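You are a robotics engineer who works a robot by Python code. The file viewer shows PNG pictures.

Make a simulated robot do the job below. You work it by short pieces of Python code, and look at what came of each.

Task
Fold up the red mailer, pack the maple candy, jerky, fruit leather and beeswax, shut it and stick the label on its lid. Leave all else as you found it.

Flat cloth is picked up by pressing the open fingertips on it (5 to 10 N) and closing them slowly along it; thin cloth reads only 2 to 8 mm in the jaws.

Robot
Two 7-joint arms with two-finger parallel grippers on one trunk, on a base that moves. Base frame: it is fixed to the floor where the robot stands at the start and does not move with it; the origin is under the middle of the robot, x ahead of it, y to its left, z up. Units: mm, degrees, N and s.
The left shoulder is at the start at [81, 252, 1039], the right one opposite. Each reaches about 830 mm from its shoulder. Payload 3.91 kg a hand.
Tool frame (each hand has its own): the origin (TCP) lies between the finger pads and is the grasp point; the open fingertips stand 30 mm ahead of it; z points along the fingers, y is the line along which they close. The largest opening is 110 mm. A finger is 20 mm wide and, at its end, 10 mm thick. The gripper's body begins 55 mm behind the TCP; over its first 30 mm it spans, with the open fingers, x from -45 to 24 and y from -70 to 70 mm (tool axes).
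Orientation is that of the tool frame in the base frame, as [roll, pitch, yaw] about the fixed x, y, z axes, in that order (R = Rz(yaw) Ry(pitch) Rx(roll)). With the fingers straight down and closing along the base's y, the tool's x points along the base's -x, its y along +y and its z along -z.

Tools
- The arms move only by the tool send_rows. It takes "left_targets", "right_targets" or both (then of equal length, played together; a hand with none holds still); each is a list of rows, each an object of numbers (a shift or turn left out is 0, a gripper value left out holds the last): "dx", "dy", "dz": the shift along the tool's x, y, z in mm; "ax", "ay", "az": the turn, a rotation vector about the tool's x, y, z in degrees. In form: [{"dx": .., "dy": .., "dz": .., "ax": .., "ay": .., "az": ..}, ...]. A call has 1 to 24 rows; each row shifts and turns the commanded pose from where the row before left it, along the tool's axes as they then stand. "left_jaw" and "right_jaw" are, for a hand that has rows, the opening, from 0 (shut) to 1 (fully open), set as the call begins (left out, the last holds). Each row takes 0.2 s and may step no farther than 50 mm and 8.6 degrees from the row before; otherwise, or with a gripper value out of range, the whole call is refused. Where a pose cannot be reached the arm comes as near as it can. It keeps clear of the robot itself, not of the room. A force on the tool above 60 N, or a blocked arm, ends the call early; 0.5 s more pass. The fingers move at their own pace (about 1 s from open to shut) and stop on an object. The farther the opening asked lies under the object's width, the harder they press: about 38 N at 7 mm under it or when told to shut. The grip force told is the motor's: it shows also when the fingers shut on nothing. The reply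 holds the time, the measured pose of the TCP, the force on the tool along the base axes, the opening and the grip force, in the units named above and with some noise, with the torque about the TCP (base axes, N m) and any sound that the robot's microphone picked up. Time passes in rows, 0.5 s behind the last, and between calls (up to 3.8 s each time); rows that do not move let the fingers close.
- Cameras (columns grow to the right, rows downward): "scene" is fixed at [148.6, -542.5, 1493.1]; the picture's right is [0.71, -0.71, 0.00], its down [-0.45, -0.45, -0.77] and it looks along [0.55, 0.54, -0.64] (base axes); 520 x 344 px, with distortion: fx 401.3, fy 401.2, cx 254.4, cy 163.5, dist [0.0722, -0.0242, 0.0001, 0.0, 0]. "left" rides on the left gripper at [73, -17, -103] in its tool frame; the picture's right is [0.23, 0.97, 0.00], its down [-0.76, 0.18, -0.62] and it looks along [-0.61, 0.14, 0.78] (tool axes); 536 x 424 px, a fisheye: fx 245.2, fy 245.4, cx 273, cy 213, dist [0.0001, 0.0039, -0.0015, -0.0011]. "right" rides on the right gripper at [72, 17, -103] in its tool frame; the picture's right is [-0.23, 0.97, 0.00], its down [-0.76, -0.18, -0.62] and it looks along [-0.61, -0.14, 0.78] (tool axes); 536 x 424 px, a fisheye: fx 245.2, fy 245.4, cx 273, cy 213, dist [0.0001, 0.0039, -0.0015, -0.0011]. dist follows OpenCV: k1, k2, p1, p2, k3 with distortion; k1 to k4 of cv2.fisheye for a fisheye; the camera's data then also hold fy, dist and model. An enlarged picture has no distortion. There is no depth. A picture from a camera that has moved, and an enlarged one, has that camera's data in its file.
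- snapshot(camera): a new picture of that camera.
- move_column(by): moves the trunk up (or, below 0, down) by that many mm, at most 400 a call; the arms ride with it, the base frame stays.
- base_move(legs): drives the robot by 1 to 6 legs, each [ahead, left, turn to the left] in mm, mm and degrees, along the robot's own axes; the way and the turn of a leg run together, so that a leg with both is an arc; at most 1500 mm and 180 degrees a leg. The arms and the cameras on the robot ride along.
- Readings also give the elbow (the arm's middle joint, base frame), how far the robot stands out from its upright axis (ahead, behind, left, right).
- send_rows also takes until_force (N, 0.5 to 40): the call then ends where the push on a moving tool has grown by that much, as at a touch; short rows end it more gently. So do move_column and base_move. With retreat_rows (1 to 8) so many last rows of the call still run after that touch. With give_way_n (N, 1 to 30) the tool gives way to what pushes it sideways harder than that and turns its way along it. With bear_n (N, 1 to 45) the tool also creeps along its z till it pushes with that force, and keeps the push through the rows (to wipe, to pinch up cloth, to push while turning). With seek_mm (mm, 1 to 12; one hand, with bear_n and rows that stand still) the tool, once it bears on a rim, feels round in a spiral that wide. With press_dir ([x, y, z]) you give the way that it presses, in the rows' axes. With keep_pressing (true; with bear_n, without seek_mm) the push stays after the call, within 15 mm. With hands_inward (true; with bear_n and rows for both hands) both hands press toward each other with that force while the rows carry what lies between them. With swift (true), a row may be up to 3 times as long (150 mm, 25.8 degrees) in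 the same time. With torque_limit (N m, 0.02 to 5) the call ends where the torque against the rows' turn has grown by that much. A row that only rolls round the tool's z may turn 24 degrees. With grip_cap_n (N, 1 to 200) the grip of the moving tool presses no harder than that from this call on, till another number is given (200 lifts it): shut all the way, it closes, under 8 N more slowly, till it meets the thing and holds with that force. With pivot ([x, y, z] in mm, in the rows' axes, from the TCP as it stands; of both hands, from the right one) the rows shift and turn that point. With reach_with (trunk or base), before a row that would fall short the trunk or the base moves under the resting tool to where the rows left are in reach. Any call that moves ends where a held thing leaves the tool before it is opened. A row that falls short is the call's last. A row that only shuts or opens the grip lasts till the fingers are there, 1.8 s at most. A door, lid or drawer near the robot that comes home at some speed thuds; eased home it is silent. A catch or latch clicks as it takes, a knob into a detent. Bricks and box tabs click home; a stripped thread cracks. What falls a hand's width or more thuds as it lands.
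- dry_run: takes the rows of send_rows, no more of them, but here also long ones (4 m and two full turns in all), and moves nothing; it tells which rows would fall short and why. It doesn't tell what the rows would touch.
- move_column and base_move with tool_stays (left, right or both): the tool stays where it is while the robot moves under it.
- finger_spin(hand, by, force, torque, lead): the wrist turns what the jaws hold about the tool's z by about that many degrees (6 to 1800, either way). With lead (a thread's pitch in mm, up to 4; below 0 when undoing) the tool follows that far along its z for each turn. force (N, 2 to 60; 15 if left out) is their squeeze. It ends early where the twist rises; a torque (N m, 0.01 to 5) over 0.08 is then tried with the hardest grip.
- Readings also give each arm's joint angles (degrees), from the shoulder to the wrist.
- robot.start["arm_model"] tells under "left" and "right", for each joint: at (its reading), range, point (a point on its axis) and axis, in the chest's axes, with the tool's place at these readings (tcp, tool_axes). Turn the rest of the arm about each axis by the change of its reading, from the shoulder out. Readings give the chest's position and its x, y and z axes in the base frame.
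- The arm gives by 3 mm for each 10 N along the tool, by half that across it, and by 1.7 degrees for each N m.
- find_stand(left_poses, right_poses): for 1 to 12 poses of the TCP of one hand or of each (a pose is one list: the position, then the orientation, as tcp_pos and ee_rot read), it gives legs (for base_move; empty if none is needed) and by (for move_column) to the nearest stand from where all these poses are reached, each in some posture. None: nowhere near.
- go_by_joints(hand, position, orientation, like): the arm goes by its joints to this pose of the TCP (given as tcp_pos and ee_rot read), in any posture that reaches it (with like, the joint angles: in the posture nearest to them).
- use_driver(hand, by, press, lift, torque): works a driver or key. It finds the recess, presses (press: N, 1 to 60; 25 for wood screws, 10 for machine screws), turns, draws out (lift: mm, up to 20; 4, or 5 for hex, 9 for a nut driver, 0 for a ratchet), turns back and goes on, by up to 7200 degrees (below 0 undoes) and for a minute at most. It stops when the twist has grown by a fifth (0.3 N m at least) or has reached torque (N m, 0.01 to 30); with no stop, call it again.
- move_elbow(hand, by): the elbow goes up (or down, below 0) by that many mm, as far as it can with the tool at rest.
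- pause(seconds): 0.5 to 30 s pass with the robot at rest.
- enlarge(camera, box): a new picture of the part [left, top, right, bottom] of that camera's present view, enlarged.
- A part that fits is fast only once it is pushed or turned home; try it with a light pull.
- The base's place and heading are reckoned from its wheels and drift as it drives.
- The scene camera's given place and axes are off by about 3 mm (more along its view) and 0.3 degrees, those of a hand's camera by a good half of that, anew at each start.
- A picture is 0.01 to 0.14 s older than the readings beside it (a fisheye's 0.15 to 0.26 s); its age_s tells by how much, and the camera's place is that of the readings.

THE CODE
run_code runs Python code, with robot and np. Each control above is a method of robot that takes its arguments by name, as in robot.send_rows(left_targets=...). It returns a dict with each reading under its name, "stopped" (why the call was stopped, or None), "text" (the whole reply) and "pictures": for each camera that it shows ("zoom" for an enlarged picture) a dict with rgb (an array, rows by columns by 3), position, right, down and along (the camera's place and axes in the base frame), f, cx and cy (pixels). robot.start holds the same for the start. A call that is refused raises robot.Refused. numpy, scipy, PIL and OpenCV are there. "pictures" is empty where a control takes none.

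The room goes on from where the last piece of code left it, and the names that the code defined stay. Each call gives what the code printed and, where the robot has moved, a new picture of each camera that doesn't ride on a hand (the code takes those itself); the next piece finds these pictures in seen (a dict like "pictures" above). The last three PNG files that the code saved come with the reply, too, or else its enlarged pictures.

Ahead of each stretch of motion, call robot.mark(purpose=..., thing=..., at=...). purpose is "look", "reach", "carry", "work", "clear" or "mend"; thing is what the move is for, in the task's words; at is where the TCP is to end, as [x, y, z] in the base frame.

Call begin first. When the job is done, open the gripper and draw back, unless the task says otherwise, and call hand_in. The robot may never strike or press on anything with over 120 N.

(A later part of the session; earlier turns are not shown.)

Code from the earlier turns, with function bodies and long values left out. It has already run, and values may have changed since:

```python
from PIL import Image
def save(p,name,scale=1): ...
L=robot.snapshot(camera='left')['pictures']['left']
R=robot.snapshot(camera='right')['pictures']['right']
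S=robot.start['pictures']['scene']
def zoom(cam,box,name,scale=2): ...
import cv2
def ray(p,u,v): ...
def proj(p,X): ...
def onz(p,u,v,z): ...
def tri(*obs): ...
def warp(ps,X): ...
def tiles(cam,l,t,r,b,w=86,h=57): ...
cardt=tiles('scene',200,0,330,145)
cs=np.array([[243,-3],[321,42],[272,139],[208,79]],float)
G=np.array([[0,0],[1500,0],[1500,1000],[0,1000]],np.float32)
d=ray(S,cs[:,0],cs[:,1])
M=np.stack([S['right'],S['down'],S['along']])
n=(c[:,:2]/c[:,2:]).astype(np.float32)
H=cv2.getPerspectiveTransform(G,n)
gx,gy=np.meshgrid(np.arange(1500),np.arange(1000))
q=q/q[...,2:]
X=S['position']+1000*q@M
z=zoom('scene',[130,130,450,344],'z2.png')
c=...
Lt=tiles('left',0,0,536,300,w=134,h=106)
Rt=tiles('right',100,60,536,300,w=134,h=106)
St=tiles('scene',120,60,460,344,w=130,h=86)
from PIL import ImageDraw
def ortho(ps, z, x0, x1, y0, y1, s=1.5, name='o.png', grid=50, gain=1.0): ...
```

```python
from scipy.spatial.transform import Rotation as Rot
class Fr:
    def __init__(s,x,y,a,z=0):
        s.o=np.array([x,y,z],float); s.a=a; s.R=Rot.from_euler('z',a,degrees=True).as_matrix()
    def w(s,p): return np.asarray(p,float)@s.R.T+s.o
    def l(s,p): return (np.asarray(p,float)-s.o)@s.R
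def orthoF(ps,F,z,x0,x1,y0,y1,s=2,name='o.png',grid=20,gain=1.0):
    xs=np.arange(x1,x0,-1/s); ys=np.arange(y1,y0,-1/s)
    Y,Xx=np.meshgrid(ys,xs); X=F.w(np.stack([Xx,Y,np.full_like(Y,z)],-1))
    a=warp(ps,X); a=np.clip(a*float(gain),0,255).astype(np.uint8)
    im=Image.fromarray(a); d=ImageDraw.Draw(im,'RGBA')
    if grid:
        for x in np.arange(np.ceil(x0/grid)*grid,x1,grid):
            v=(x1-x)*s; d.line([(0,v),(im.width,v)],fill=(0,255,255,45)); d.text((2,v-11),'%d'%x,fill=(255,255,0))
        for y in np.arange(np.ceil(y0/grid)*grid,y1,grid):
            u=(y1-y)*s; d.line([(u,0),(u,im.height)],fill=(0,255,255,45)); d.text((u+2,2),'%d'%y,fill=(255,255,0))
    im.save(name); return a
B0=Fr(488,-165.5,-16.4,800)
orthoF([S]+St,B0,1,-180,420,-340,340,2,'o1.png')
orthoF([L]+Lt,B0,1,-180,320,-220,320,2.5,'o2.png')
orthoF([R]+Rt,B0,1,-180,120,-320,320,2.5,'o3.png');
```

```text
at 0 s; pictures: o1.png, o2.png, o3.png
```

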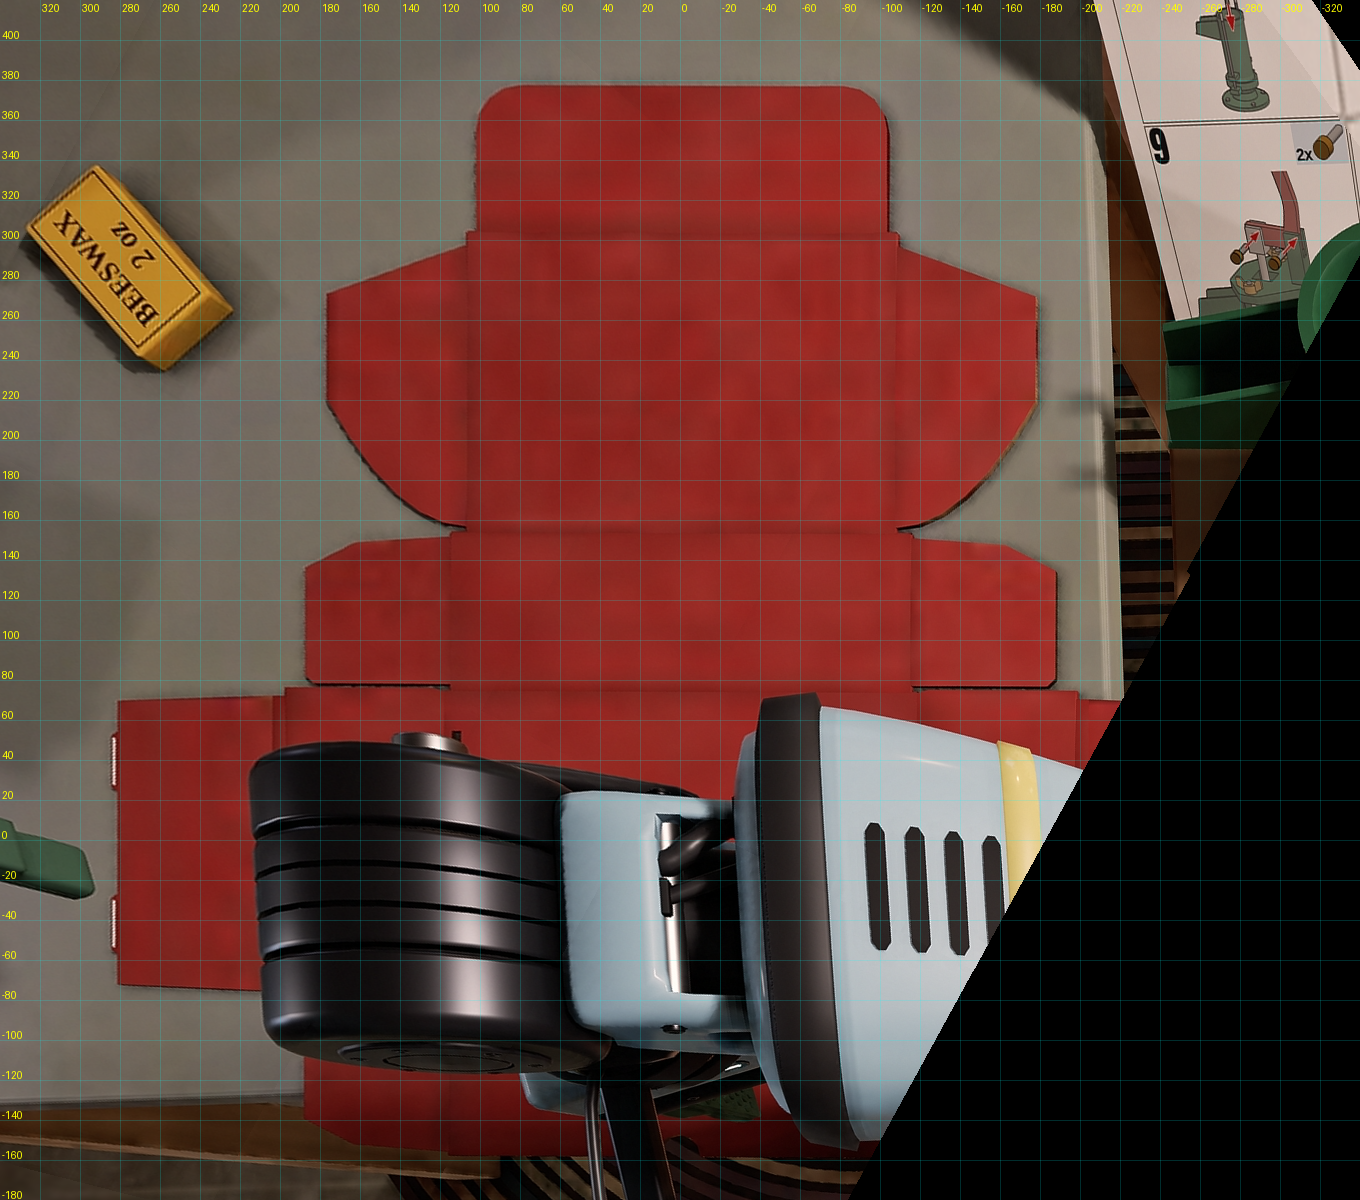

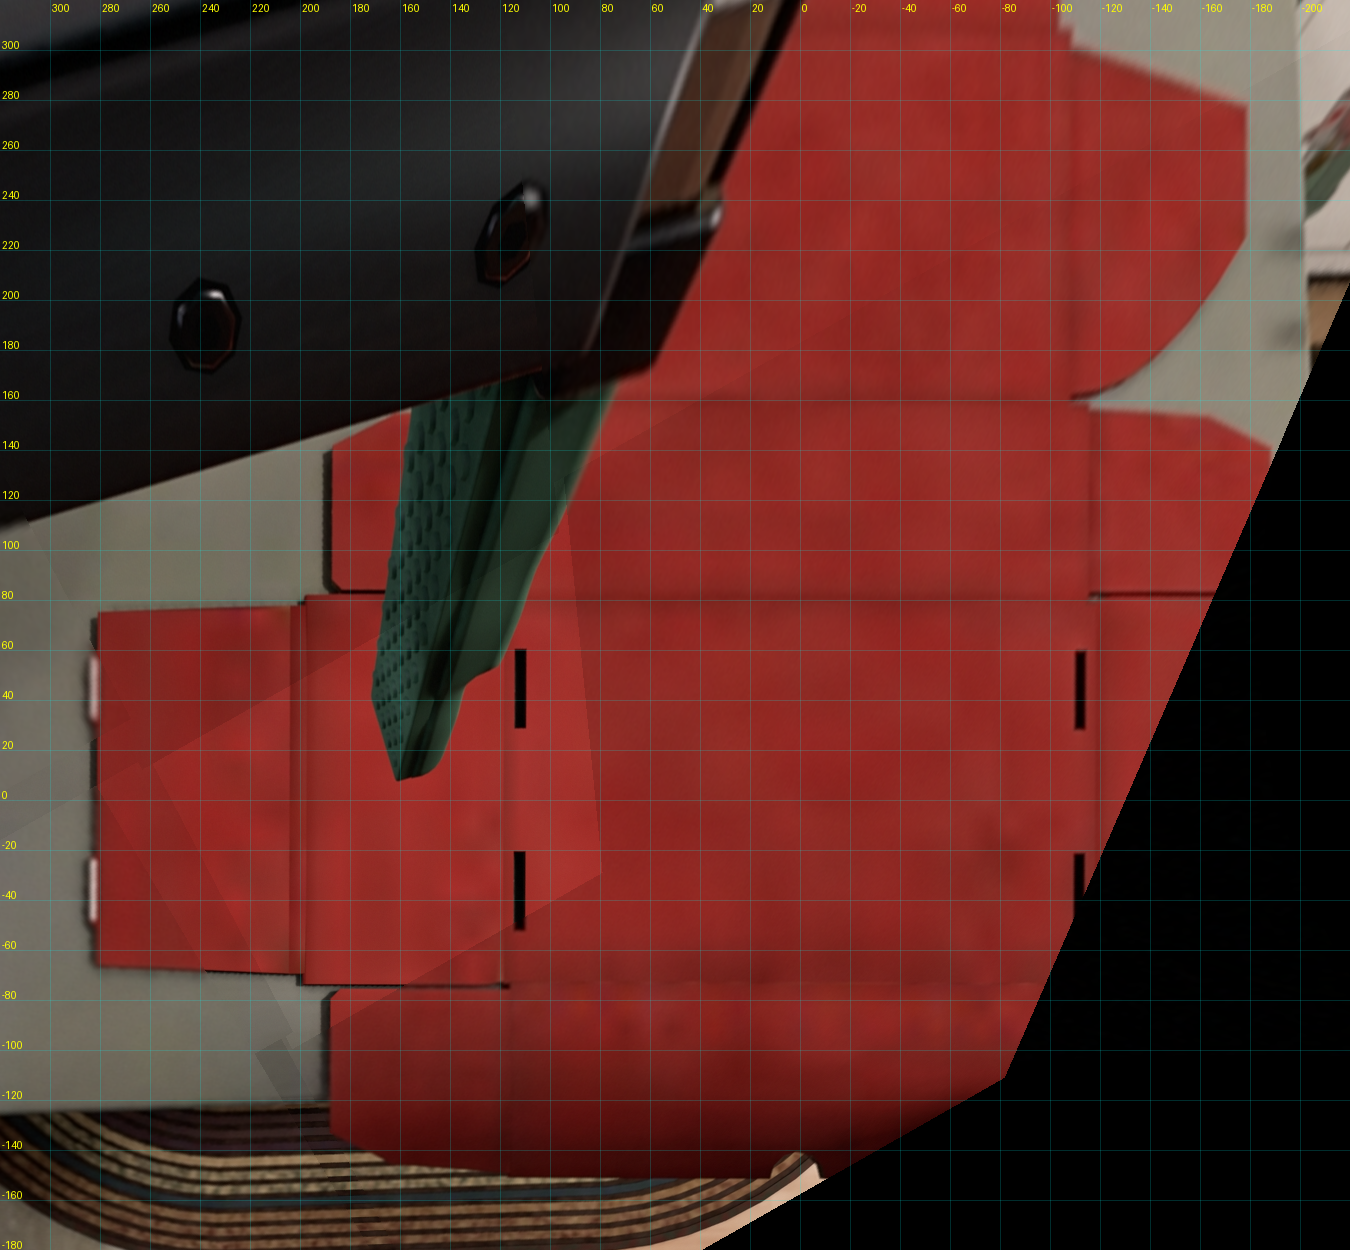

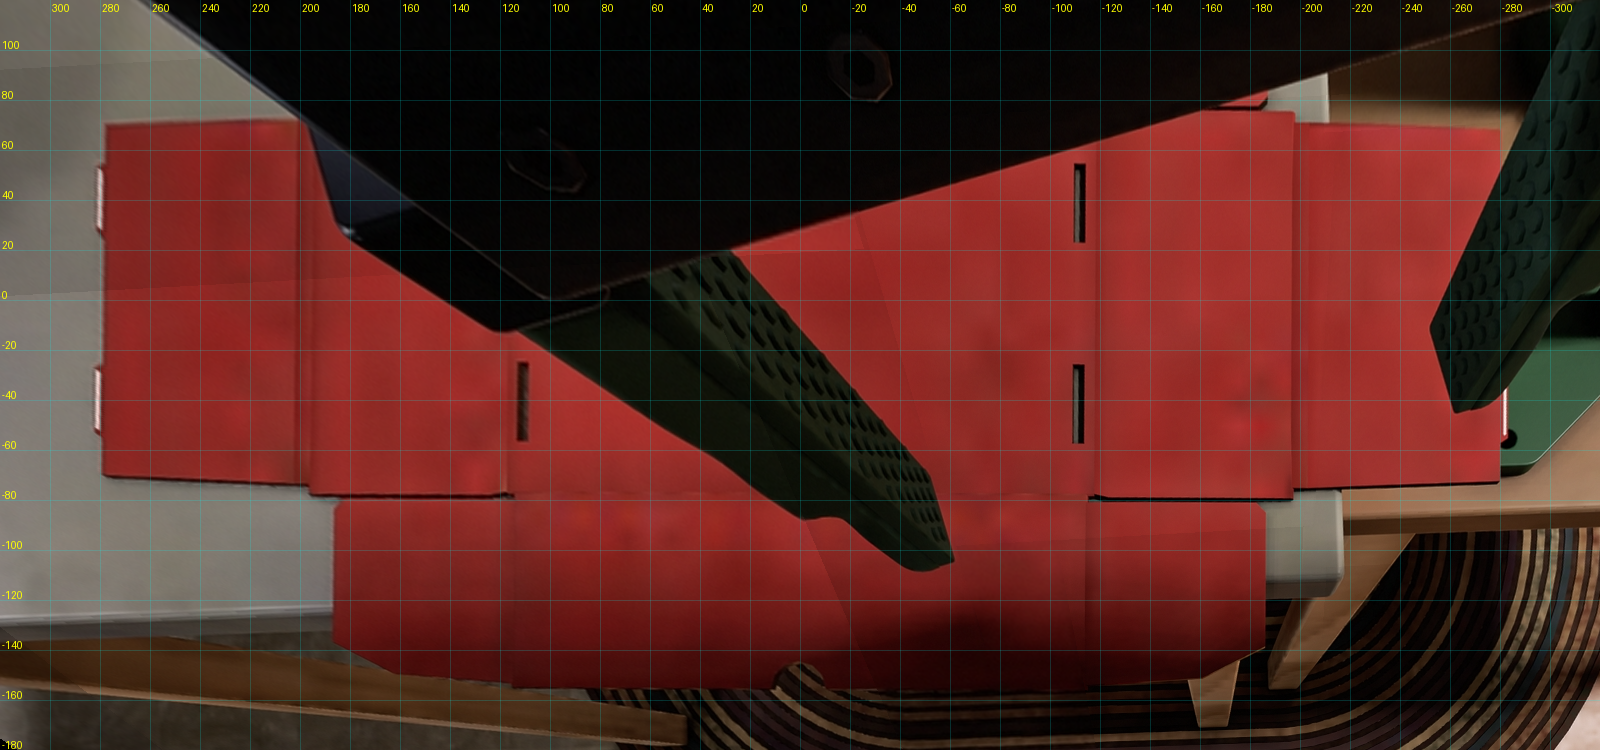

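```python
a=zoom('scene',[340,180,520,344],'z1.png')
b=zoom('right',[20,120,260,340],'z2.png')
c=zoom('left',[380,180,520,320],'z3.png')
```

```text
at 0 s; pictures: z1.png, z2.png, z3.png
```

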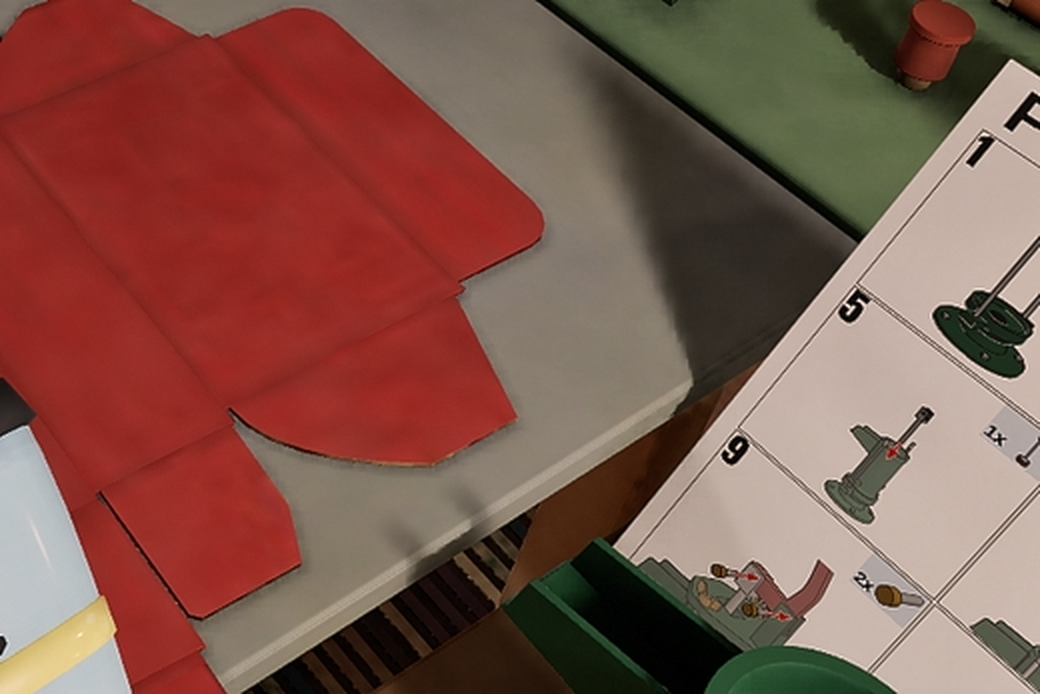

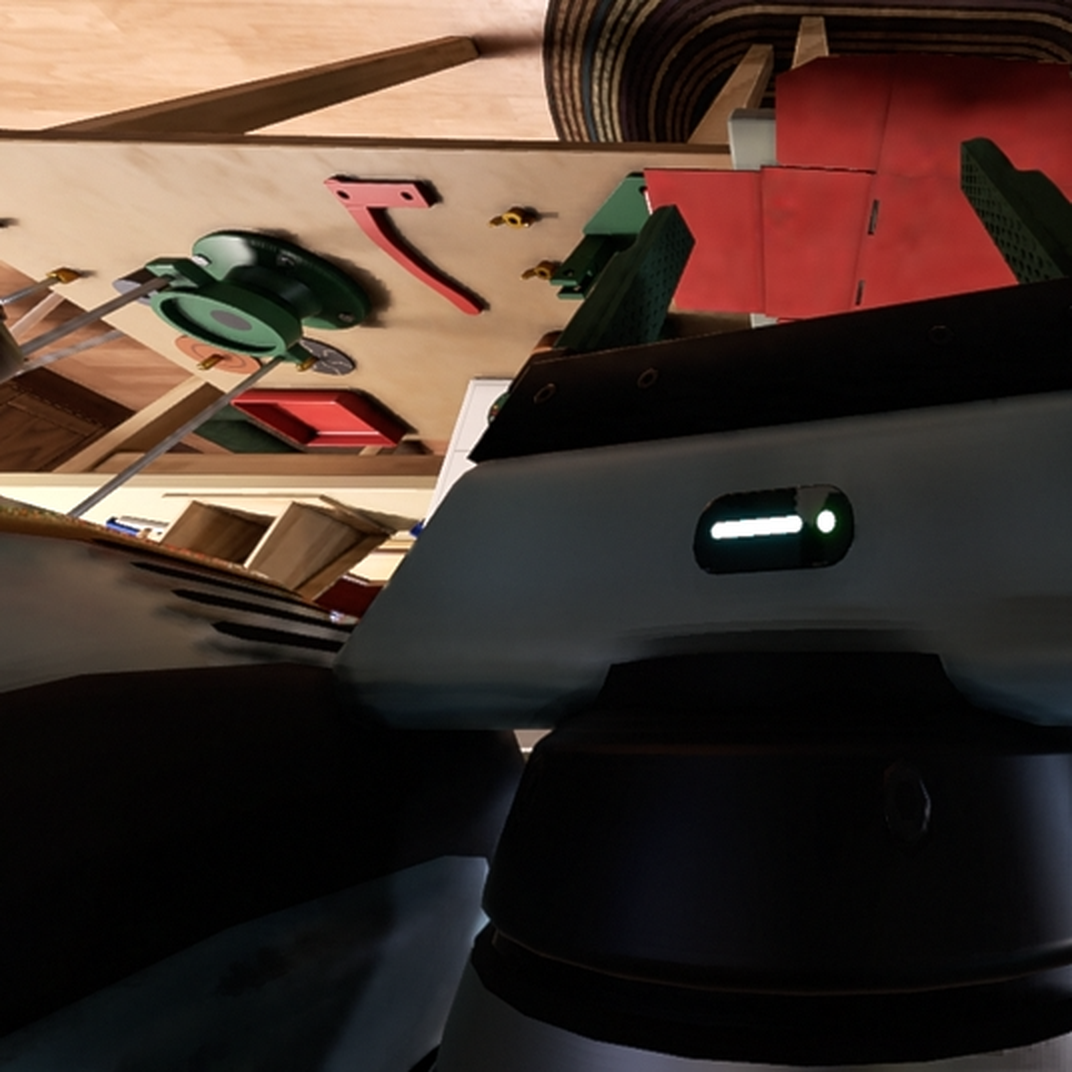

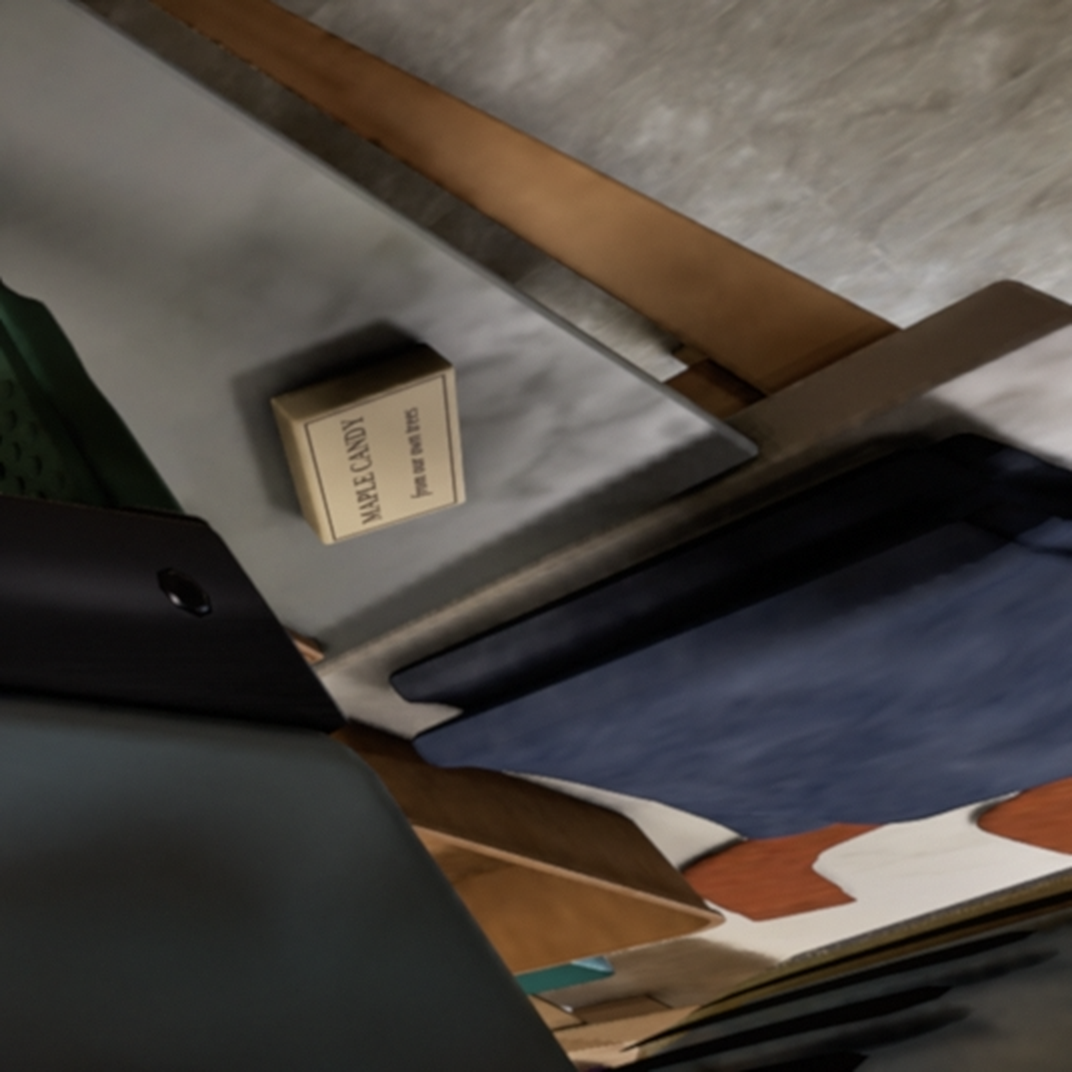

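```python
from scipy.optimize import least_squares
AM=robot.start['arm_model']
def unit(v): v=np.asarray(v,float); return v/np.linalg.norm(v)
def rv(axis,deg): return Rot.from_rotvec(unit(axis)*np.radians(deg)).as_matrix()
def eul(e): return Rot.from_euler('xyz',e,degrees=True).as_matrix()
def toeul(R): return Rot.from_matrix(R).as_euler('xyz',degrees=True)
ST=dict(robot.start)
def chest(st=None):
    st=st or ST
    return np.array(st['chest position'],float),np.array(st['chest axes'],float).T
def rod(a,t):
    K=np.array([[0,-a[2],a[1]],[a[2],0,-a[0]],[-a[1],a[0],0]]); return np.eye(3)+np.sin(t)*K+(1-np.cos(t))*K@K
_A={h:(np.array(AM[h]['at']),np.array(AM[h]['point']),np.array([unit(a) for a in AM[h]['axis']]),np.array(AM[h]['tcp']),np.array(AM[h]['tool_axes']).T,np.array(AM[h]['range'])) for h in AM}
def fk(h,q,C=None):
    at,P,A,tcp,TA,_=_A[h]; c,CR=C or chest()
    R=CR.copy(); t=c.copy(); pts=[]; axs=[]
    for i in range(7):
        pts.append(R@P[i]+t); axs.append(R@A[i])
        Ri=rod(A[i],np.radians(q[i]-at[i])); t=t+R@(P[i]-Ri@P[i]); R=R@Ri
    return R@tcp+t,R@TA,np.array(pts),np.array(axs)
for h in ['left','right']:
    p,Rm,pts,_=fk(h,ST[h+'_joint angles']); print(h,p.round(1),toeul(Rm).round(1)); print(pts.round(0))
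def ik(h,p,Rm,q0,C=None,w=0.03,mid=0.0):
    rg=_A[h][5]; qm=rg.mean(1); hw=(rg[:,1]-rg[:,0])/2
    def f(q):
        pp,RR,_,_=fk(h,q,C)
        return np.concatenate([pp-p,Rot.from_matrix(RR@Rm.T).as_rotvec()*200,w*(q-q0),mid*((q-qm)/hw)**3])
    s=least_squares(f,np.clip(q0,rg[:,0]+.01,rg[:,1]-.01),bounds=(rg[:,0],rg[:,1]),max_nfev=60)
    return s.x,np.linalg.norm(s.fun[:3]),np.degrees(np.linalg.norm(s.fun[3:6])/200)
def ori(yaw,tilt,spin=0):
    # fingers point down, leaned by tilt so that they point toward heading yaw; spin 0: camera below/behind, 180: camera on top
    R0=np.diag([-1.,1,-1])
    return rv([0,0,1],yaw)@rv([0,1,0],-tilt)@R0@rv([0,0,1],spin)
print(ori(0,45).round(2))
# dispenser
zz=zoom('scene',[150,80,240,160],'z1.png')
for uv in [(712/2,451/2),(551/2,468/2)]: pass
print(robot.find_stand(left_poses=[[520,-20,830,180,0,180]],right_poses=[[400,-150,830,180,0,180]]))
```

```text
left [493.9  76.9 945.7] [ 179.9    0.  -179.8]
[[  81.  182. 1038.]
 [  81.  252. 1038.]
 [ 174.  286. 1025.]
 [ 402.  342. 1007.]
 [ 451.  261. 1047.]
 [ 494.   77. 1136.]
 [ 494.   77. 1081.]]
right [ 324.9 -286.   948. ] [-179.9    0.  -180. ]
[[  81. -182. 1038.]
 [  81. -252. 1038.]
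 [ 120. -343. 1022.]
 [ 235. -546.  999.]
 [ 282. -470. 1049.]
 [ 325. -286. 1138.]
 [ 325. -286. 1083.]]
[[-0.71  0.    0.71]
 [ 0.    1.    0.  ]
 [-0.71  0.   -0.71]]
{'stopped': None, 'text': 'legs: []\nby: 0.0', 'legs': [], 'by': 0.0, 'pictures': {}}
at 0 s; pictures: scene, z1.png
```

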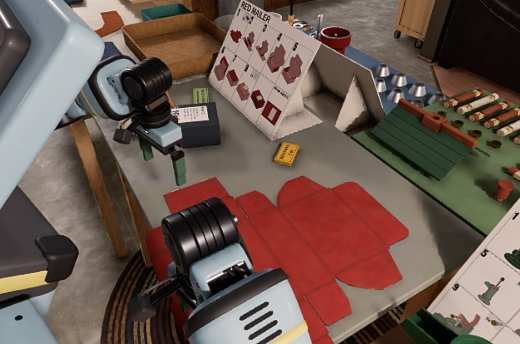

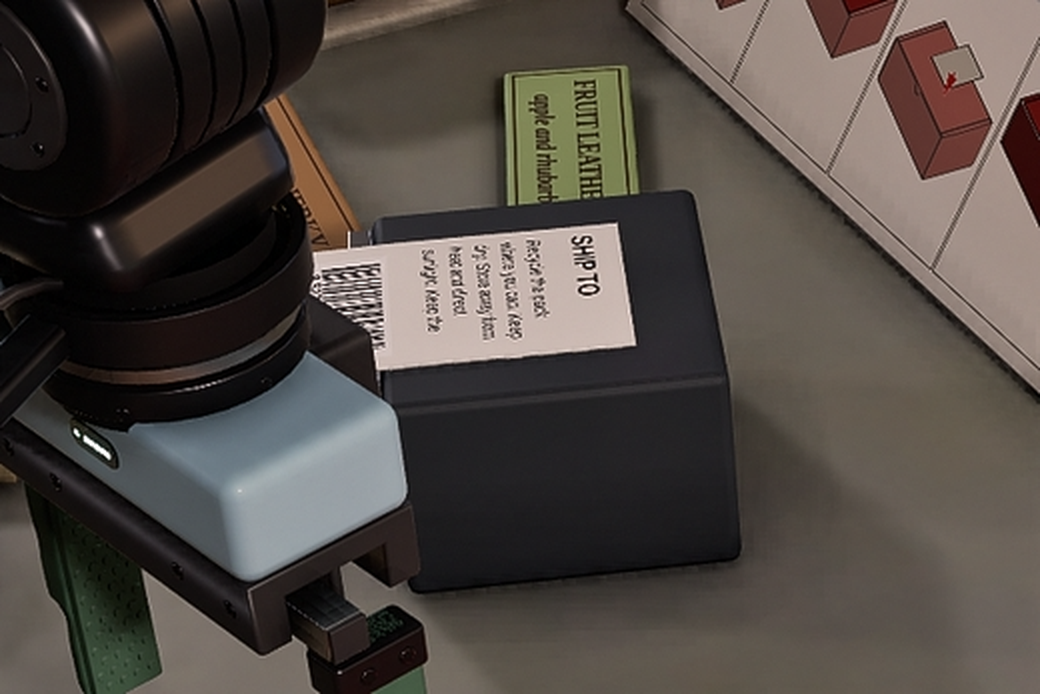

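```python
def vert(p,ub,vb,ut,vt,z0=798):
    b=onz(p,ub,vb,z0); d=ray(p,ut,vt); t=((b-p['position'])[:2]@d[:2])/(d[:2]@d[:2]); return b,p['position']+t*d
b,t=vert(zz,741/2,557/2,728/2,378/2); print(b,t,B0.l(t))
H=t[2]
for uv in [(693,190),(728,376),(385,413),(372,220),(618,223),(636,345),(378,370),(314,251)]:
    w=onz(zz,uv[0]/2,uv[1]/2,H); print(uv,w.round(1),B0.l(w).round(0))
HT=-16.4
B1=Fr(*B0.w([-85,0,0])[:2],HT,800)
def tipp(F,p,Rm): return F.w(p)-30*Rm[:,2]
def rep(h,p,Rm,C=None,q0=None):
    best=None
    for qq in ([q0] if q0 is not None else [np.array(robot.start[h+'_joint angles']),np.array([60,30,-30,100,60,-60,0.]),np.array([40,40,-30,100,0,0,0.]),np.array([60,30,-30,100,90,-80,120.])]):
        q,e,ea=ik(h,p,Rm,np.array(qq,float),C,w=0.002,mid=1.0)
        rg=_A[h][5]; mg=np.minimum(q-rg[:,0],rg[:,1]-q).min()
        sc=e+ea*3-mg*0.02
        if best is None or sc<best[0]: best=(sc,q,e,ea,mg)
    _,q,e,ea,mg=best; pts=fk(h,q,C)[2]
    print(h,p.round(0),'q',q.round(0),'err %.1f %.1f margin %.0f'%(e,ea,mg),'elb',pts[3].round(0),'wr',pts[5].round(0)); return q
for C in [chest(),(np.array([20,0,1220.]),rv([0,1,0],15))]:
    print('--')
    Rr=ori(HT+30,40); rep('right',tipp(B1,[-67,0,0],Rr),Rr,C); rep('right',tipp(B1,[20,0,0],Rr),Rr,C)
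    Rr=ori(HT,0); rep('right',tipp(B1,[0,-50,0],Rr),Rr,C)
    Rl=ori(HT-90,58,180)
    for pt in [[220,135,3],[77,135,140],[-3,135,115]]: rep('left',tipp(B1,pt,Rl),Rl,C)
    Rl=ori(HT-45,50,0)
    for pt in [[-135,90,-15],[-50,90,50]]: rep('left',tipp(B1,pt,Rl),Rl,C)
    Rl=ori(HT,0)
    for pt in [[0,130,130],[0,110,15]]: rep('left',tipp(B1,pt,Rl),Rl,C)
```

```text
[740.65767335 184.41089718 798.        ] [740.38113407 184.63595925 869.37991946] [143.254852   407.14797578  69.37991946]
(693, 190) [808.7 280.9 869.4] [182. 519.  69.]
(728, 376) [741.1 185.5 869.4] [144. 408.  69.]
(385, 413) [651.  246.5 869.4] [ 40. 441.  69.]
(372, 220) [718.5 343.5 869.4] [ 77. 553.  69.]
(618, 223) [776.4 282.5 869.4] [150. 511.  69.]
(636, 345) [732.  220.2 869.4] [125. 439.  69.]
(378, 370) [664.2 267.7 869.4] [ 47. 465.  69.]
(314, 251) [692.6 341.2 869.4] [ 53. 544.  69.]
--
right [ 323. -127.  823.] q [  29.  -17.  -38.  144.  -40. -115.   -5.] err 56.5 12.4 margin 0 elb [  78. -136.  725.] wr [262. -85. 968.]
right [ 407. -152.  823.] q [  47.   11.  -26.  144.    7. -115.   20.] err 19.8 3.3 margin 0 elb [ 183. -304.  724.] wr [ 314. -170.  970.]
right [ 392. -189.  830.] q [122.  50. -92. 132.  87. -88.  98.] err 0.0 0.0 margin 12 elb [ 317. -489. 1032.] wr [ 392. -189. 1020.]
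left [663. -50. 819.] q [111.  -8. -67.  11. 122. -82.  84.] err 6.3 1.7 margin 9 elb [401. 177. 978.] wr [697. 107. 922.]
left [526.  -9. 956.] q [111.  27. -69.  88. -57.  66. -53.] err 0.0 0.0 margin 49 elb [385. 381. 984.] wr [ 571.  145. 1057.]
left [449.  13. 931.] q [103.  37. -65. 109. -64.  62. -44.] err 0.0 0.0 margin 35 elb [351. 429. 950.] wr [ 495.  168. 1032.]
left [291.   3. 804.] q [ 24.  -3. -34. 144.  19. -96. -24.] err 34.3 4.1 margin 0 elb [ 51. 215. 708.] wr [258. 116. 913.]
left [373. -21. 869.] q [100.  32. -79. 141.  40. -68.  47.] err 0.0 0.0 margin 3 elb [356. 403. 923.] wr [303. 107. 991.]
left [443. -17. 960.] q [139.  11. -88.  98. 106. -93.  71.] err 0.0 0.0 margin 22 elb [ 402.  288. 1127.] wr [ 443.  -17. 1150.]
left [438. -36. 845.] q [127.   8. -94. 100.  93. -86.  75.] err 0.0 0.0 margin 29 elb [ 415.  271. 1056.] wr [ 438.  -36. 1035.]
--
right [ 323. -127.  823.] q [ 20.  38. -59. 133.  -9. -77.  55.] err 0.0 0.0 margin 11 elb [  78. -436.  939.] wr [ 205. -156.  969.]
right [ 407. -152.  823.] q [ 38.  43. -64. 123.   5. -70.  60.] err 0.0 0.0 margin 21 elb [ 155. -459.  979.] wr [ 288. -180.  969.]
right [ 392. -189.  830.] q [ 77.  44. -91. 112.  63. -79.  87.] err 0.0 0.0 margin 32 elb [ 268. -463. 1092.] wr [ 392. -189. 1020.]
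left [663. -50. 819.] q [ 79.  -7. -76.  11. 128. -62.  73.] err 57.7 14.3 margin 9 elb [ 337.  181. 1080.] wr [611. 116. 955.]
left [526.  -9. 956.] q [ 80.  21. -75.  68. -57.  64. -77.] err 0.0 0.0 margin 44 elb [ 335.  342. 1088.] wr [ 571.  145. 1057.]
left [449.  13. 931.] q [ 71.  31. -73.  89. -66.  58. -70.] err 0.0 0.0 margin 54 elb [ 293.  401. 1056.] wr [ 495.  168. 1032.]
left [291.   3. 804.] q [ 28.  35. -69. 122.  13. -44.  16.] err 0.0 0.0 margin 22 elb [116. 421. 937.] wr [222. 131. 926.]
left [373. -21. 869.] q [ 48.  31. -71. 120.  27. -50.  19.] err 0.0 0.0 margin 24 elb [209. 400. 968.] wr [303. 107. 991.]
left [443. -17. 960.] q [102.  10. -98.  92.  87. -82.  66.] err 0.0 0.0 margin 33 elb [ 372.  280. 1194.] wr [ 443.  -17. 1150.]
left [438. -36. 845.] q [ 85.   5. -96.  82.  71. -80.  63.] err 0.0 0.0 margin 28 elb [ 352.  254. 1098.] wr [ 438.  -36. 1035.]
at 0 s; pictures: none, as the robot has not moved
```

```python
from scipy.spatial.transform import Slerp
CMD={}
def meas(h): return np.array(ST[h+'_tcp_pos'],float),eul(ST[h+'_ee_rot'])
def upd(r,show=True):
    for k,v in r.items():
        if k not in('pictures',): ST[k]=v
    if show:
        keys=('left_tcp_pos','left_ee_rot','left_contact_force','left_grip_width','right_tcp_pos','right_ee_rot','right_contact_force','right_grip_width')
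        print(r['text'])
    return r
robot.mark(purpose='reach',thing='red mailer',at=[325,-285,949])
r=upd(robot.move_column(by=120,tool_stays='both'),False); print(r['stopped'],r['chest position'],r['chest axes'])
r=upd(robot.base_move(legs=[[0,0,-15]],tool_stays='both'))
```

```text
None [42.0, -0.0, 1164.2] [[0.9065, 0.0, -0.4222], [0.0, 1.0, 0.0], [0.4222, 0.0, 0.9065]]
time: 5.2
left_tcp_pos: [493.0, 76.6, 943.9]
left_ee_rot: [180.0, 0.0, -179.8]
left_contact_force: [0.0, 0.4, -0.4]
left_ft_torque: [0.0, 0.01, -0.03]
left_grip_width: 109.9
left_grasp_force: 0.0
left_joint angles: [93.6, 43.9, -67.7, 113.5, 78.8, -102.5, 80.6]
left_elbow: [413.8, 367.4, 1077.6]
right_tcp_pos: [325.0, -285.6, 948.1]
right_ee_rot: [179.9, 0.0, -179.9]
right_contact_force: [-0.2, -0.3, -0.8]
right_ft_torque: [-0.02, 0.02, -0.01]
right_grip_width: 110.1
right_grasp_force: 0.1
right_joint angles: [84.7, 44.8, -59.6, 128.1, 78.0, -109.0, 60.7]
right_elbow: [156.9, -525.0, 1043.8]
trunk travel left (down, up): [-420.0, 95.0]
robot x, y, heading: [1.3, -1.1, -15.0]
stands out: [505.0, 282.0, 536.0, 544.0]
chest position: [38.0, -10.0, 1165.8]
chest axes: [[0.8776, -0.235, -0.4179], [0.2587, 0.966, 0.0], [0.4037, -0.1081, 0.9085]]
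at 5 s; pictures: scene
```

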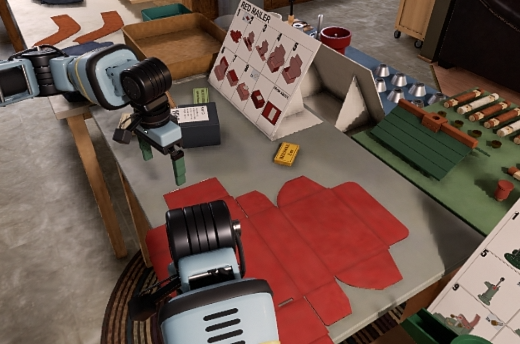

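```python
def snap(c): return robot.snapshot(camera=c)['pictures'][c]
def ang(Ra,Rb): return np.degrees(np.linalg.norm(Rot.from_matrix(Ra.T@Rb).as_rotvec()))
def dense(ws,rnd=25):
    # polyline of poses -> dense, corners rounded
    P=[];Q=[]
    for (p0,R0),(p1,R1) in zip(ws[:-1],ws[1:]):
        L_=max(np.linalg.norm(p1-p0),ang(R0,R1)*5); n=max(1,int(np.ceil(L_/1.0)))
        t=np.arange(n)/n; P.append(p0+(p1-p0)*t[:,None]); Q.append(Slerp([0,1],Rot.from_matrix([R0,R1]))(t).as_quat())
    P.append(ws[-1][0][None]); Q.append(Rot.from_matrix(ws[-1][1]).as_quat()[None])
    P=np.vstack(P); Q=np.vstack(Q)
    for i in range(1,len(Q)):
        if Q[i]@Q[i-1]<0: Q[i]=-Q[i]
    if rnd>0:
        P2=P.copy();Q2=Q.copy()
        for i in range(len(P)):
            k=int(min(rnd,i,len(P)-1-i)); P2[i]=P[i-k:i+k+1].mean(0); Q2[i]=Q[i-k:i+k+1].mean(0)
        P,Q=P2,Q2/np.linalg.norm(Q2,axis=1,keepdims=True)
    return P,Q
def nrows(ws,step=38,ease=True):
    L_=sum(max(np.linalg.norm(b[0]-a[0]),ang(a[1],b[1])*5) for a,b in zip(ws[:-1],ws[1:]))
    return max(1,int(np.ceil(L_/step))+(1 if ease and L_>step else 0))
def sample(ws,n,rnd=25,ease=True):
    P,Q=dense(ws,rnd)
    w=np.ones(n)
    if ease and n>=3: w[0]=.6; w[-1]=.4
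    t=np.cumsum(w)/w.sum()*(len(P)-1); out=[]
    for x in t:
        i=min(int(x),len(P)-2) if len(P)>1 else 0; f=x-i
        q=Q[i]*(1-f)+Q[min(i+1,len(P)-1)]*f
        out.append((P[i]*(1-f)+P[min(i+1,len(P)-1)]*f,Rot.from_quat(q).as_matrix()))
    return out
def rows(start,poses):
    p,Rm=start; out=[]
    for p1,R1 in poses:
        d=Rm.T@(p1-p); a=np.degrees(Rot.from_matrix(Rm.T@R1).as_rotvec())
        out.append(dict(dx=float(d[0]),dy=float(d[1]),dz=float(d[2]),ax=float(a[0]),ay=float(a[1]),az=float(a[2]))); p,Rm=p1,R1
    return out
def cur(h): return CMD.get(h) or meas(h)
def plan(left=None,right=None,step=38,rnd=25,n=None,ease=True,hold=0):
    W={h:[cur(h)]+list(w) for h,w in (('left',left),('right',right)) if w is not None}
    n=n or max(nrows(w,step,ease) for w in W.values())
    PL={h:sample(w,n,rnd,ease) for h,w in W.items()}
    for h in PL: PL[h]+= [PL[h][-1]]*hold
    return PL
def dry(PL):
    n=len(next(iter(PL.values())))
    idx=list(range(n)) if n<=24 else [int(round(x)) for x in np.linspace(0,n-1,24)]
    r=robot.dry_run(**{h+'_targets':rows(cur(h),[PL[h][i] for i in idx]) for h in PL}); print('dry',n,'rows:',r['text']); return r
def brief(r,F=None):
    s='t=%.1f stop=%s'%(r['time'],r['stopped'])
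    for h in('left','right'):
        p,Rm=meas(h); tp=p+30*Rm[:,2]; f=np.array(r[h+'_contact_force'])
        e=(p-CMD[h][0]).round(1) if CMD.get(h) else None
        s+='\n %s tcp %s tip%s %s F %s w %.1f g %.0f err %s %s q %s'%(h[0],p,'(box)' if F else '',(F.l(tp) if F else tp).round(1),(f@F.R if F else f).round(1),r[h+'_grip_width'],r[h+'_grasp_force'],e,'%.1f'%ang(Rm,CMD[h][1]) if CMD.get(h) else '',np.round(r[h+'_joint angles']).astype(int).tolist())
    known=('time','left_','right_','trunk travel','robot x','stands out','chest ')
    for ln in r['text'].split('\n'):
        if not ln.startswith(known) or 'mean' in ln: s+='\n  | '+ln
    print(s)
BF=B0
def run(PL,quiet=False,**kw):
    n=len(next(iter(PL.values()))); k=int(np.ceil(n/24)); cuts=np.linspace(0,n,k+1).round().astype(int)
    for a,b in zip(cuts[:-1],cuts[1:]):
        args={h+'_targets':rows(cur(h),PL[h][a:b]) for h in PL}
        r=robot.send_rows(**args,**kw); upd(r,False)
        for h in PL: CMD[h]=PL[h][b-1]
        if r['stopped'] or 'bear_n' in kw or 'give_way_n' in kw:
            if not quiet: brief(r,BF)
            for h in PL: CMD[h]=None
            if r['stopped']: return r
        elif not quiet and b==n: brief(r,BF)
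    return r
def TP(F,tip,Rm,off=(0,0,0)):
    # pose whose point (off in tool axes from the middle of the fingertips) is at tip in frame F
    return (F.w(tip)-Rm@(np.array(off,float)+[0,0,30]),Rm)
L=snap('left'); R=snap('right')
Rt=tiles('right',140,60,500,280,w=180,h=142); Lt=tiles('left',0,0,400,260,w=180,h=142)
orthoF([L]+Lt,B0,1,-180,120,-220,320,2.5,'o2.png')
orthoF([R]+Rt,B0,1,-180,120,-320,320,2.5,'o3.png');
```

```text
at 5 s; pictures: o2.png, o3.png
```

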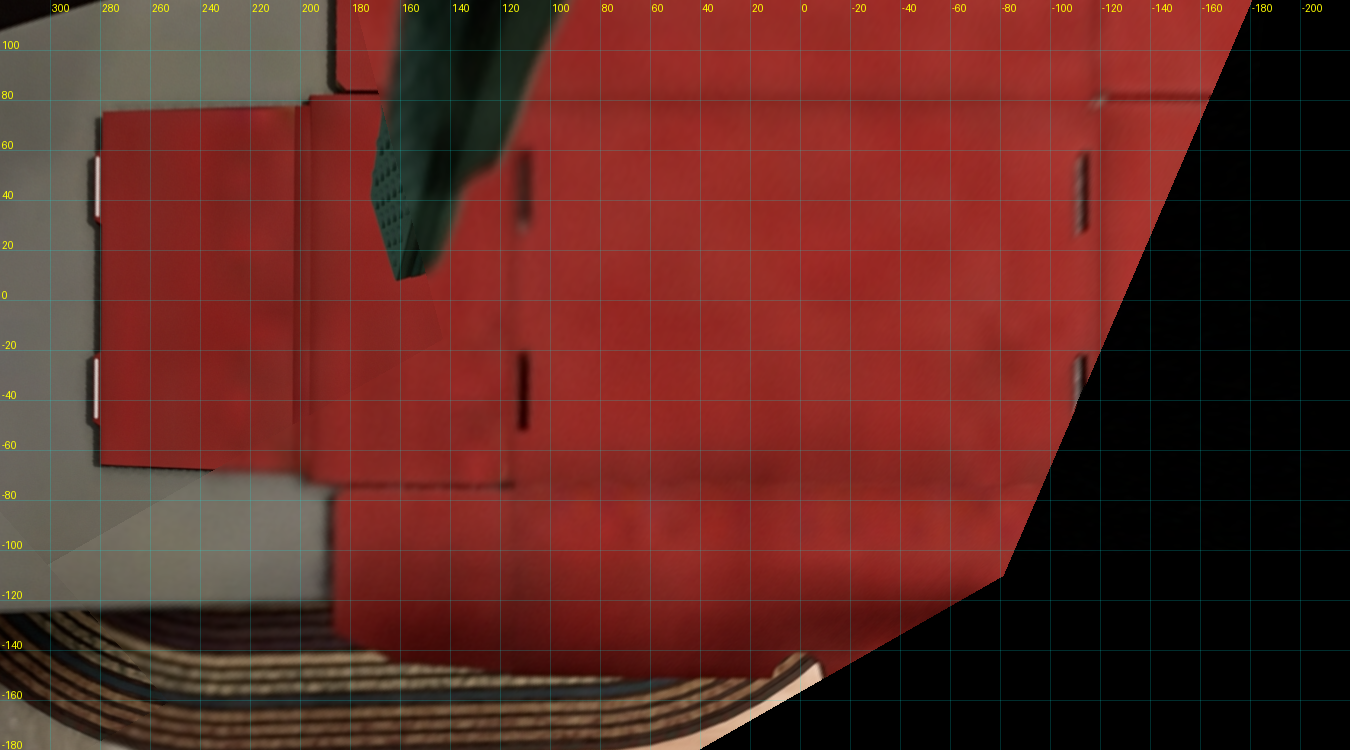

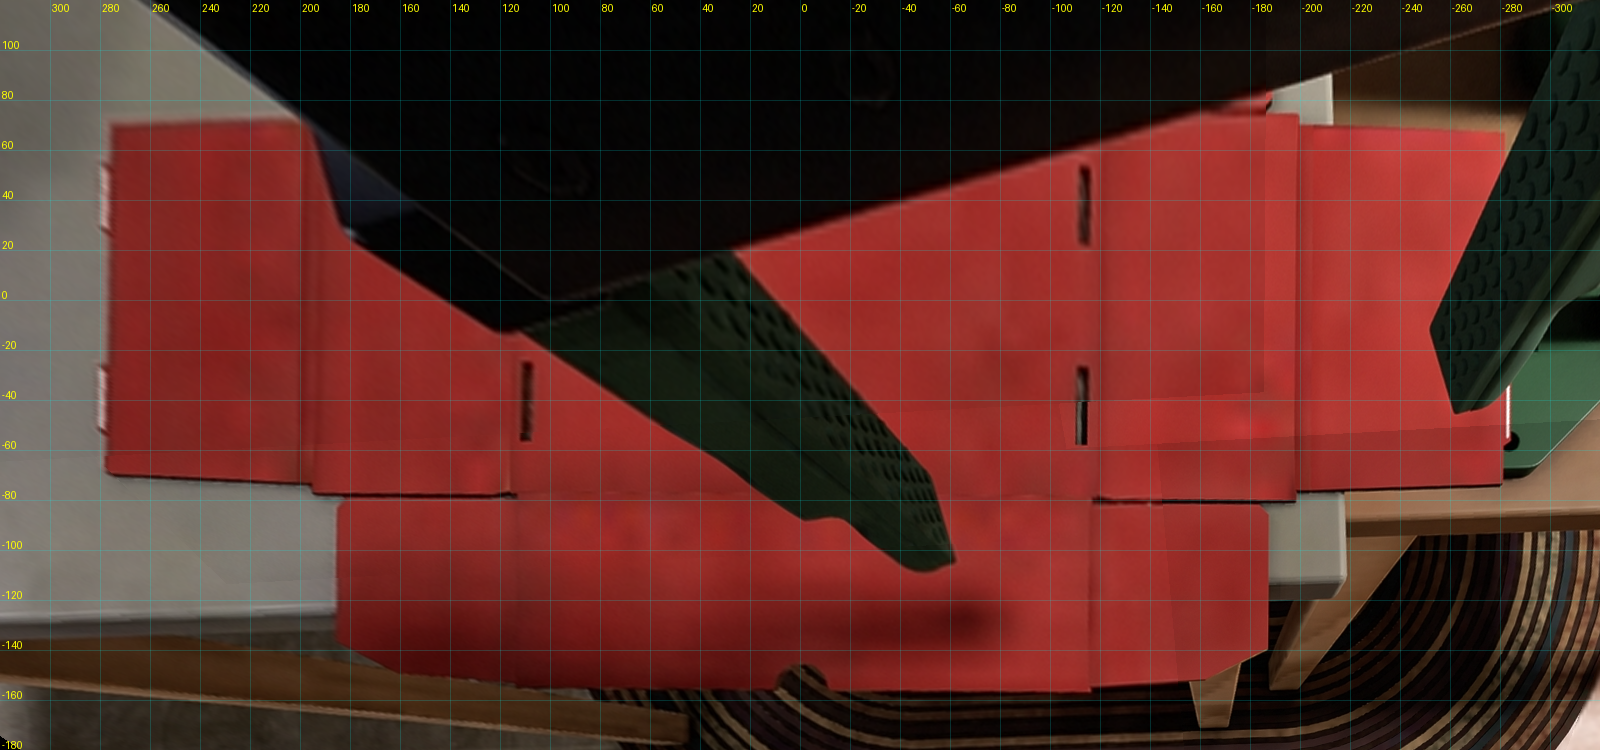

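```python
B0=Fr(488,-166.3,-16.4,800); BF=B0
TH=-14.5
Rr=ori(TH,22)
pr=TP(B0,[-66,-15,12],Rr,(10,0,0))
Rl=ori(TH-90,55,180)
pl=TP(B0,[105,215,45],Rl)
print(pr[0],pl[0], ang(cur('left')[1],Rl))
PL=plan(left=[pl],right=[(pr[0]+[-5,-10,40],pr[1]),pr])
dry(PL)
q=np.array(ST['left_joint angles'])
for p,Rm in PL['left']:
    q,e,ea=ik('left',p,Rm,q,mid=1.0); pts=fk('left',q)[2]; print(q.round(0),round(e,1),B0.l(pts[3]).round(0),B0.l(pts[5]).round(0))
for pt in [[105,135,12],[60,135,105],[-8,135,125],[-80,135,102]]:
    p,Rm=TP(B0,pt,ori(TH-90,60,180)); q,e,ea=ik('left',p,Rm,q,mid=1.0); pts=fk('left',q)[2]; print(pt,q.round(0),round(e,1),B0.l(pts[3]).round(0),B0.l(pts[5]).round(0))
```

```text
[ 418.54642975 -161.56283643  843.56158157] [655.58435931  34.09845512 862.20729309] 90.77684116896468
dry 13 rows: every row is in reach
[ 95.  44. -70. 110.  82. -99.  81.] 0.0 [-223.  494.  281.] [-50. 243. 330.]
[ 96.  44. -71. 105.  85. -95.  83.] 0.0 [-222.  494.  283.] [-28. 257. 321.]
[ 96.  44. -72. 100.  89. -92.  84.] 0.0 [-222.  493.  282.] [ -8. 272. 312.]
[ 95.  44. -72.  95.  93. -89.  85.] 0.0 [-221.  491.  280.] [ 11. 288. 301.]
[ 95.  43. -72.  89.  96. -86.  86.] 0.0 [-219.  488.  276.] [ 28. 303. 288.]
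[ 93.  42. -71.  84. 100. -84.  86.] 0.0 [-218.  484.  270.] [ 43. 319. 275.]
[ 92.  41. -70.  79. 103. -82.  87.] 0.0 [-216.  479.  263.] [ 57. 333. 261.]
[ 91.  40. -69.  74. 106. -80.  88.] 0.0 [-214.  473.  256.] [ 68. 347. 245.]
[ 89.  38. -67.  68. 109. -79.  89.] 0.0 [-212.  465.  248.] [ 78. 361. 229.]
[ 88.  36. -65.  63. 112. -78.  90.] 0.0 [-210.  457.  239.] [ 86. 372. 213.]
[ 86.  34. -63.  58. 114. -76.  91.] 0.0 [-207.  448.  231.] [ 92. 383. 195.]
[ 85.  32. -60.  53. 116. -75.  92.] 0.0 [-205.  437.  222.] [ 97. 392. 178.]
[ 84.  31. -58.  50. 117. -75.  93.] 0.0 [-204.  432.  218.] [ 99. 395. 171.]
[105, 135, 12] [ 80.  22. -57.  46. 116. -70.  91.] 0.0 [-196.  386.  190.] [ 99. 326. 122.]
[60, 135, 105] [ 80.  36. -56.  77. 115. -65. 111.] 0.0 [-226.  456.  208.] [ 54. 326. 215.]
[-8, 135, 125] [ 75.  46. -55.  97. 113. -59. 120.] 0.0 [-266.  502.  212.] [-14. 326. 235.]
[-80, 135, 102] [ 67.  54. -56. 112. 110. -51. 123.] 0.0 [-313.  535.  210.] [-86. 326. 212.]
at 5 s; pictures: scene
```

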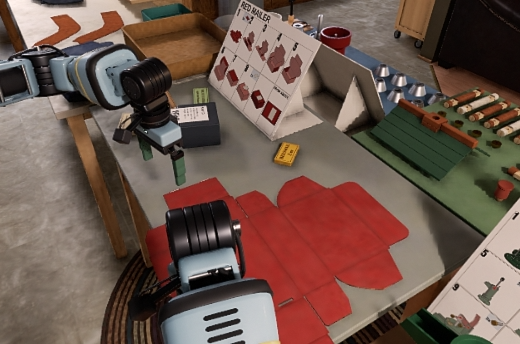

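```python
robot.mark(purpose='reach',thing='red mailer',at=pr[0].tolist())
run(PL,left_jaw=0.0,right_jaw=0.75)
p,Rm=cur('right')
r=run(plan(right=[(p+[0,0,-18],Rm)],n=9,ease=False),until_force=5)
L=snap('left'); R=snap('right'); save(L,'L.png',2); save(R,'R.png',2)
```

```text
t=8.1 stop=None
 l tcp [656.2  34.4 864.4] tip(box) [105.4 215.5  47.1] F [-0.7  0.3  0.9] w 0.1 g 29 err [0.6 0.3 2.2] 0.4 q [80, 29, -47, 50, 107, -79, 95]
 r tcp [ 418.9 -161.6  843.9] tip(box) [-56.4 -14.7  16.1] F [-0.3 -0.3  0.4] w 83.0 g 0 err [ 0.4 -0.   0.3] 0.3 q [83, 23, -82, 113, 40, -95, 84]
  | left joints allow a turn about the tool's z of: [260.0, -80.0]
  | right joints allow a turn about the tool's z of: [140.0, -300.0]
t=10.1 stop=stopped in row 7 (right hand): the force on the tool changed by as much as was asked; the commanded pose now lies on the row's line, as far along as the tool got
 l tcp [655.9  34.6 864.2] tip(box) [105.2 215.6  47. ] F [-0.5  0.2  0.4] w 0.1 g 29 err [0.3 0.5 2. ] 0.3 q [80, 29, -47, 51, 107, -79, 95]
 r tcp [ 419.3 -162.   835.2] tip(box) [-55.8 -14.9   7.4] F [-0.6  0.2  0.1] w 83.0 g 0 err [ 0.8 -0.4  9.6] 0.2 q [83, 23, -83, 113, 39, -94, 84]
  | right joints allow a turn about the tool's z of: [140.0, -300.0]
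  | stopped in row 7 (right hand): the force on the tool changed by as much as was asked; the commanded pose now lies on the row's line, as far along as the tool got
at 10 s; pictures: scene, L.png, R.png
```

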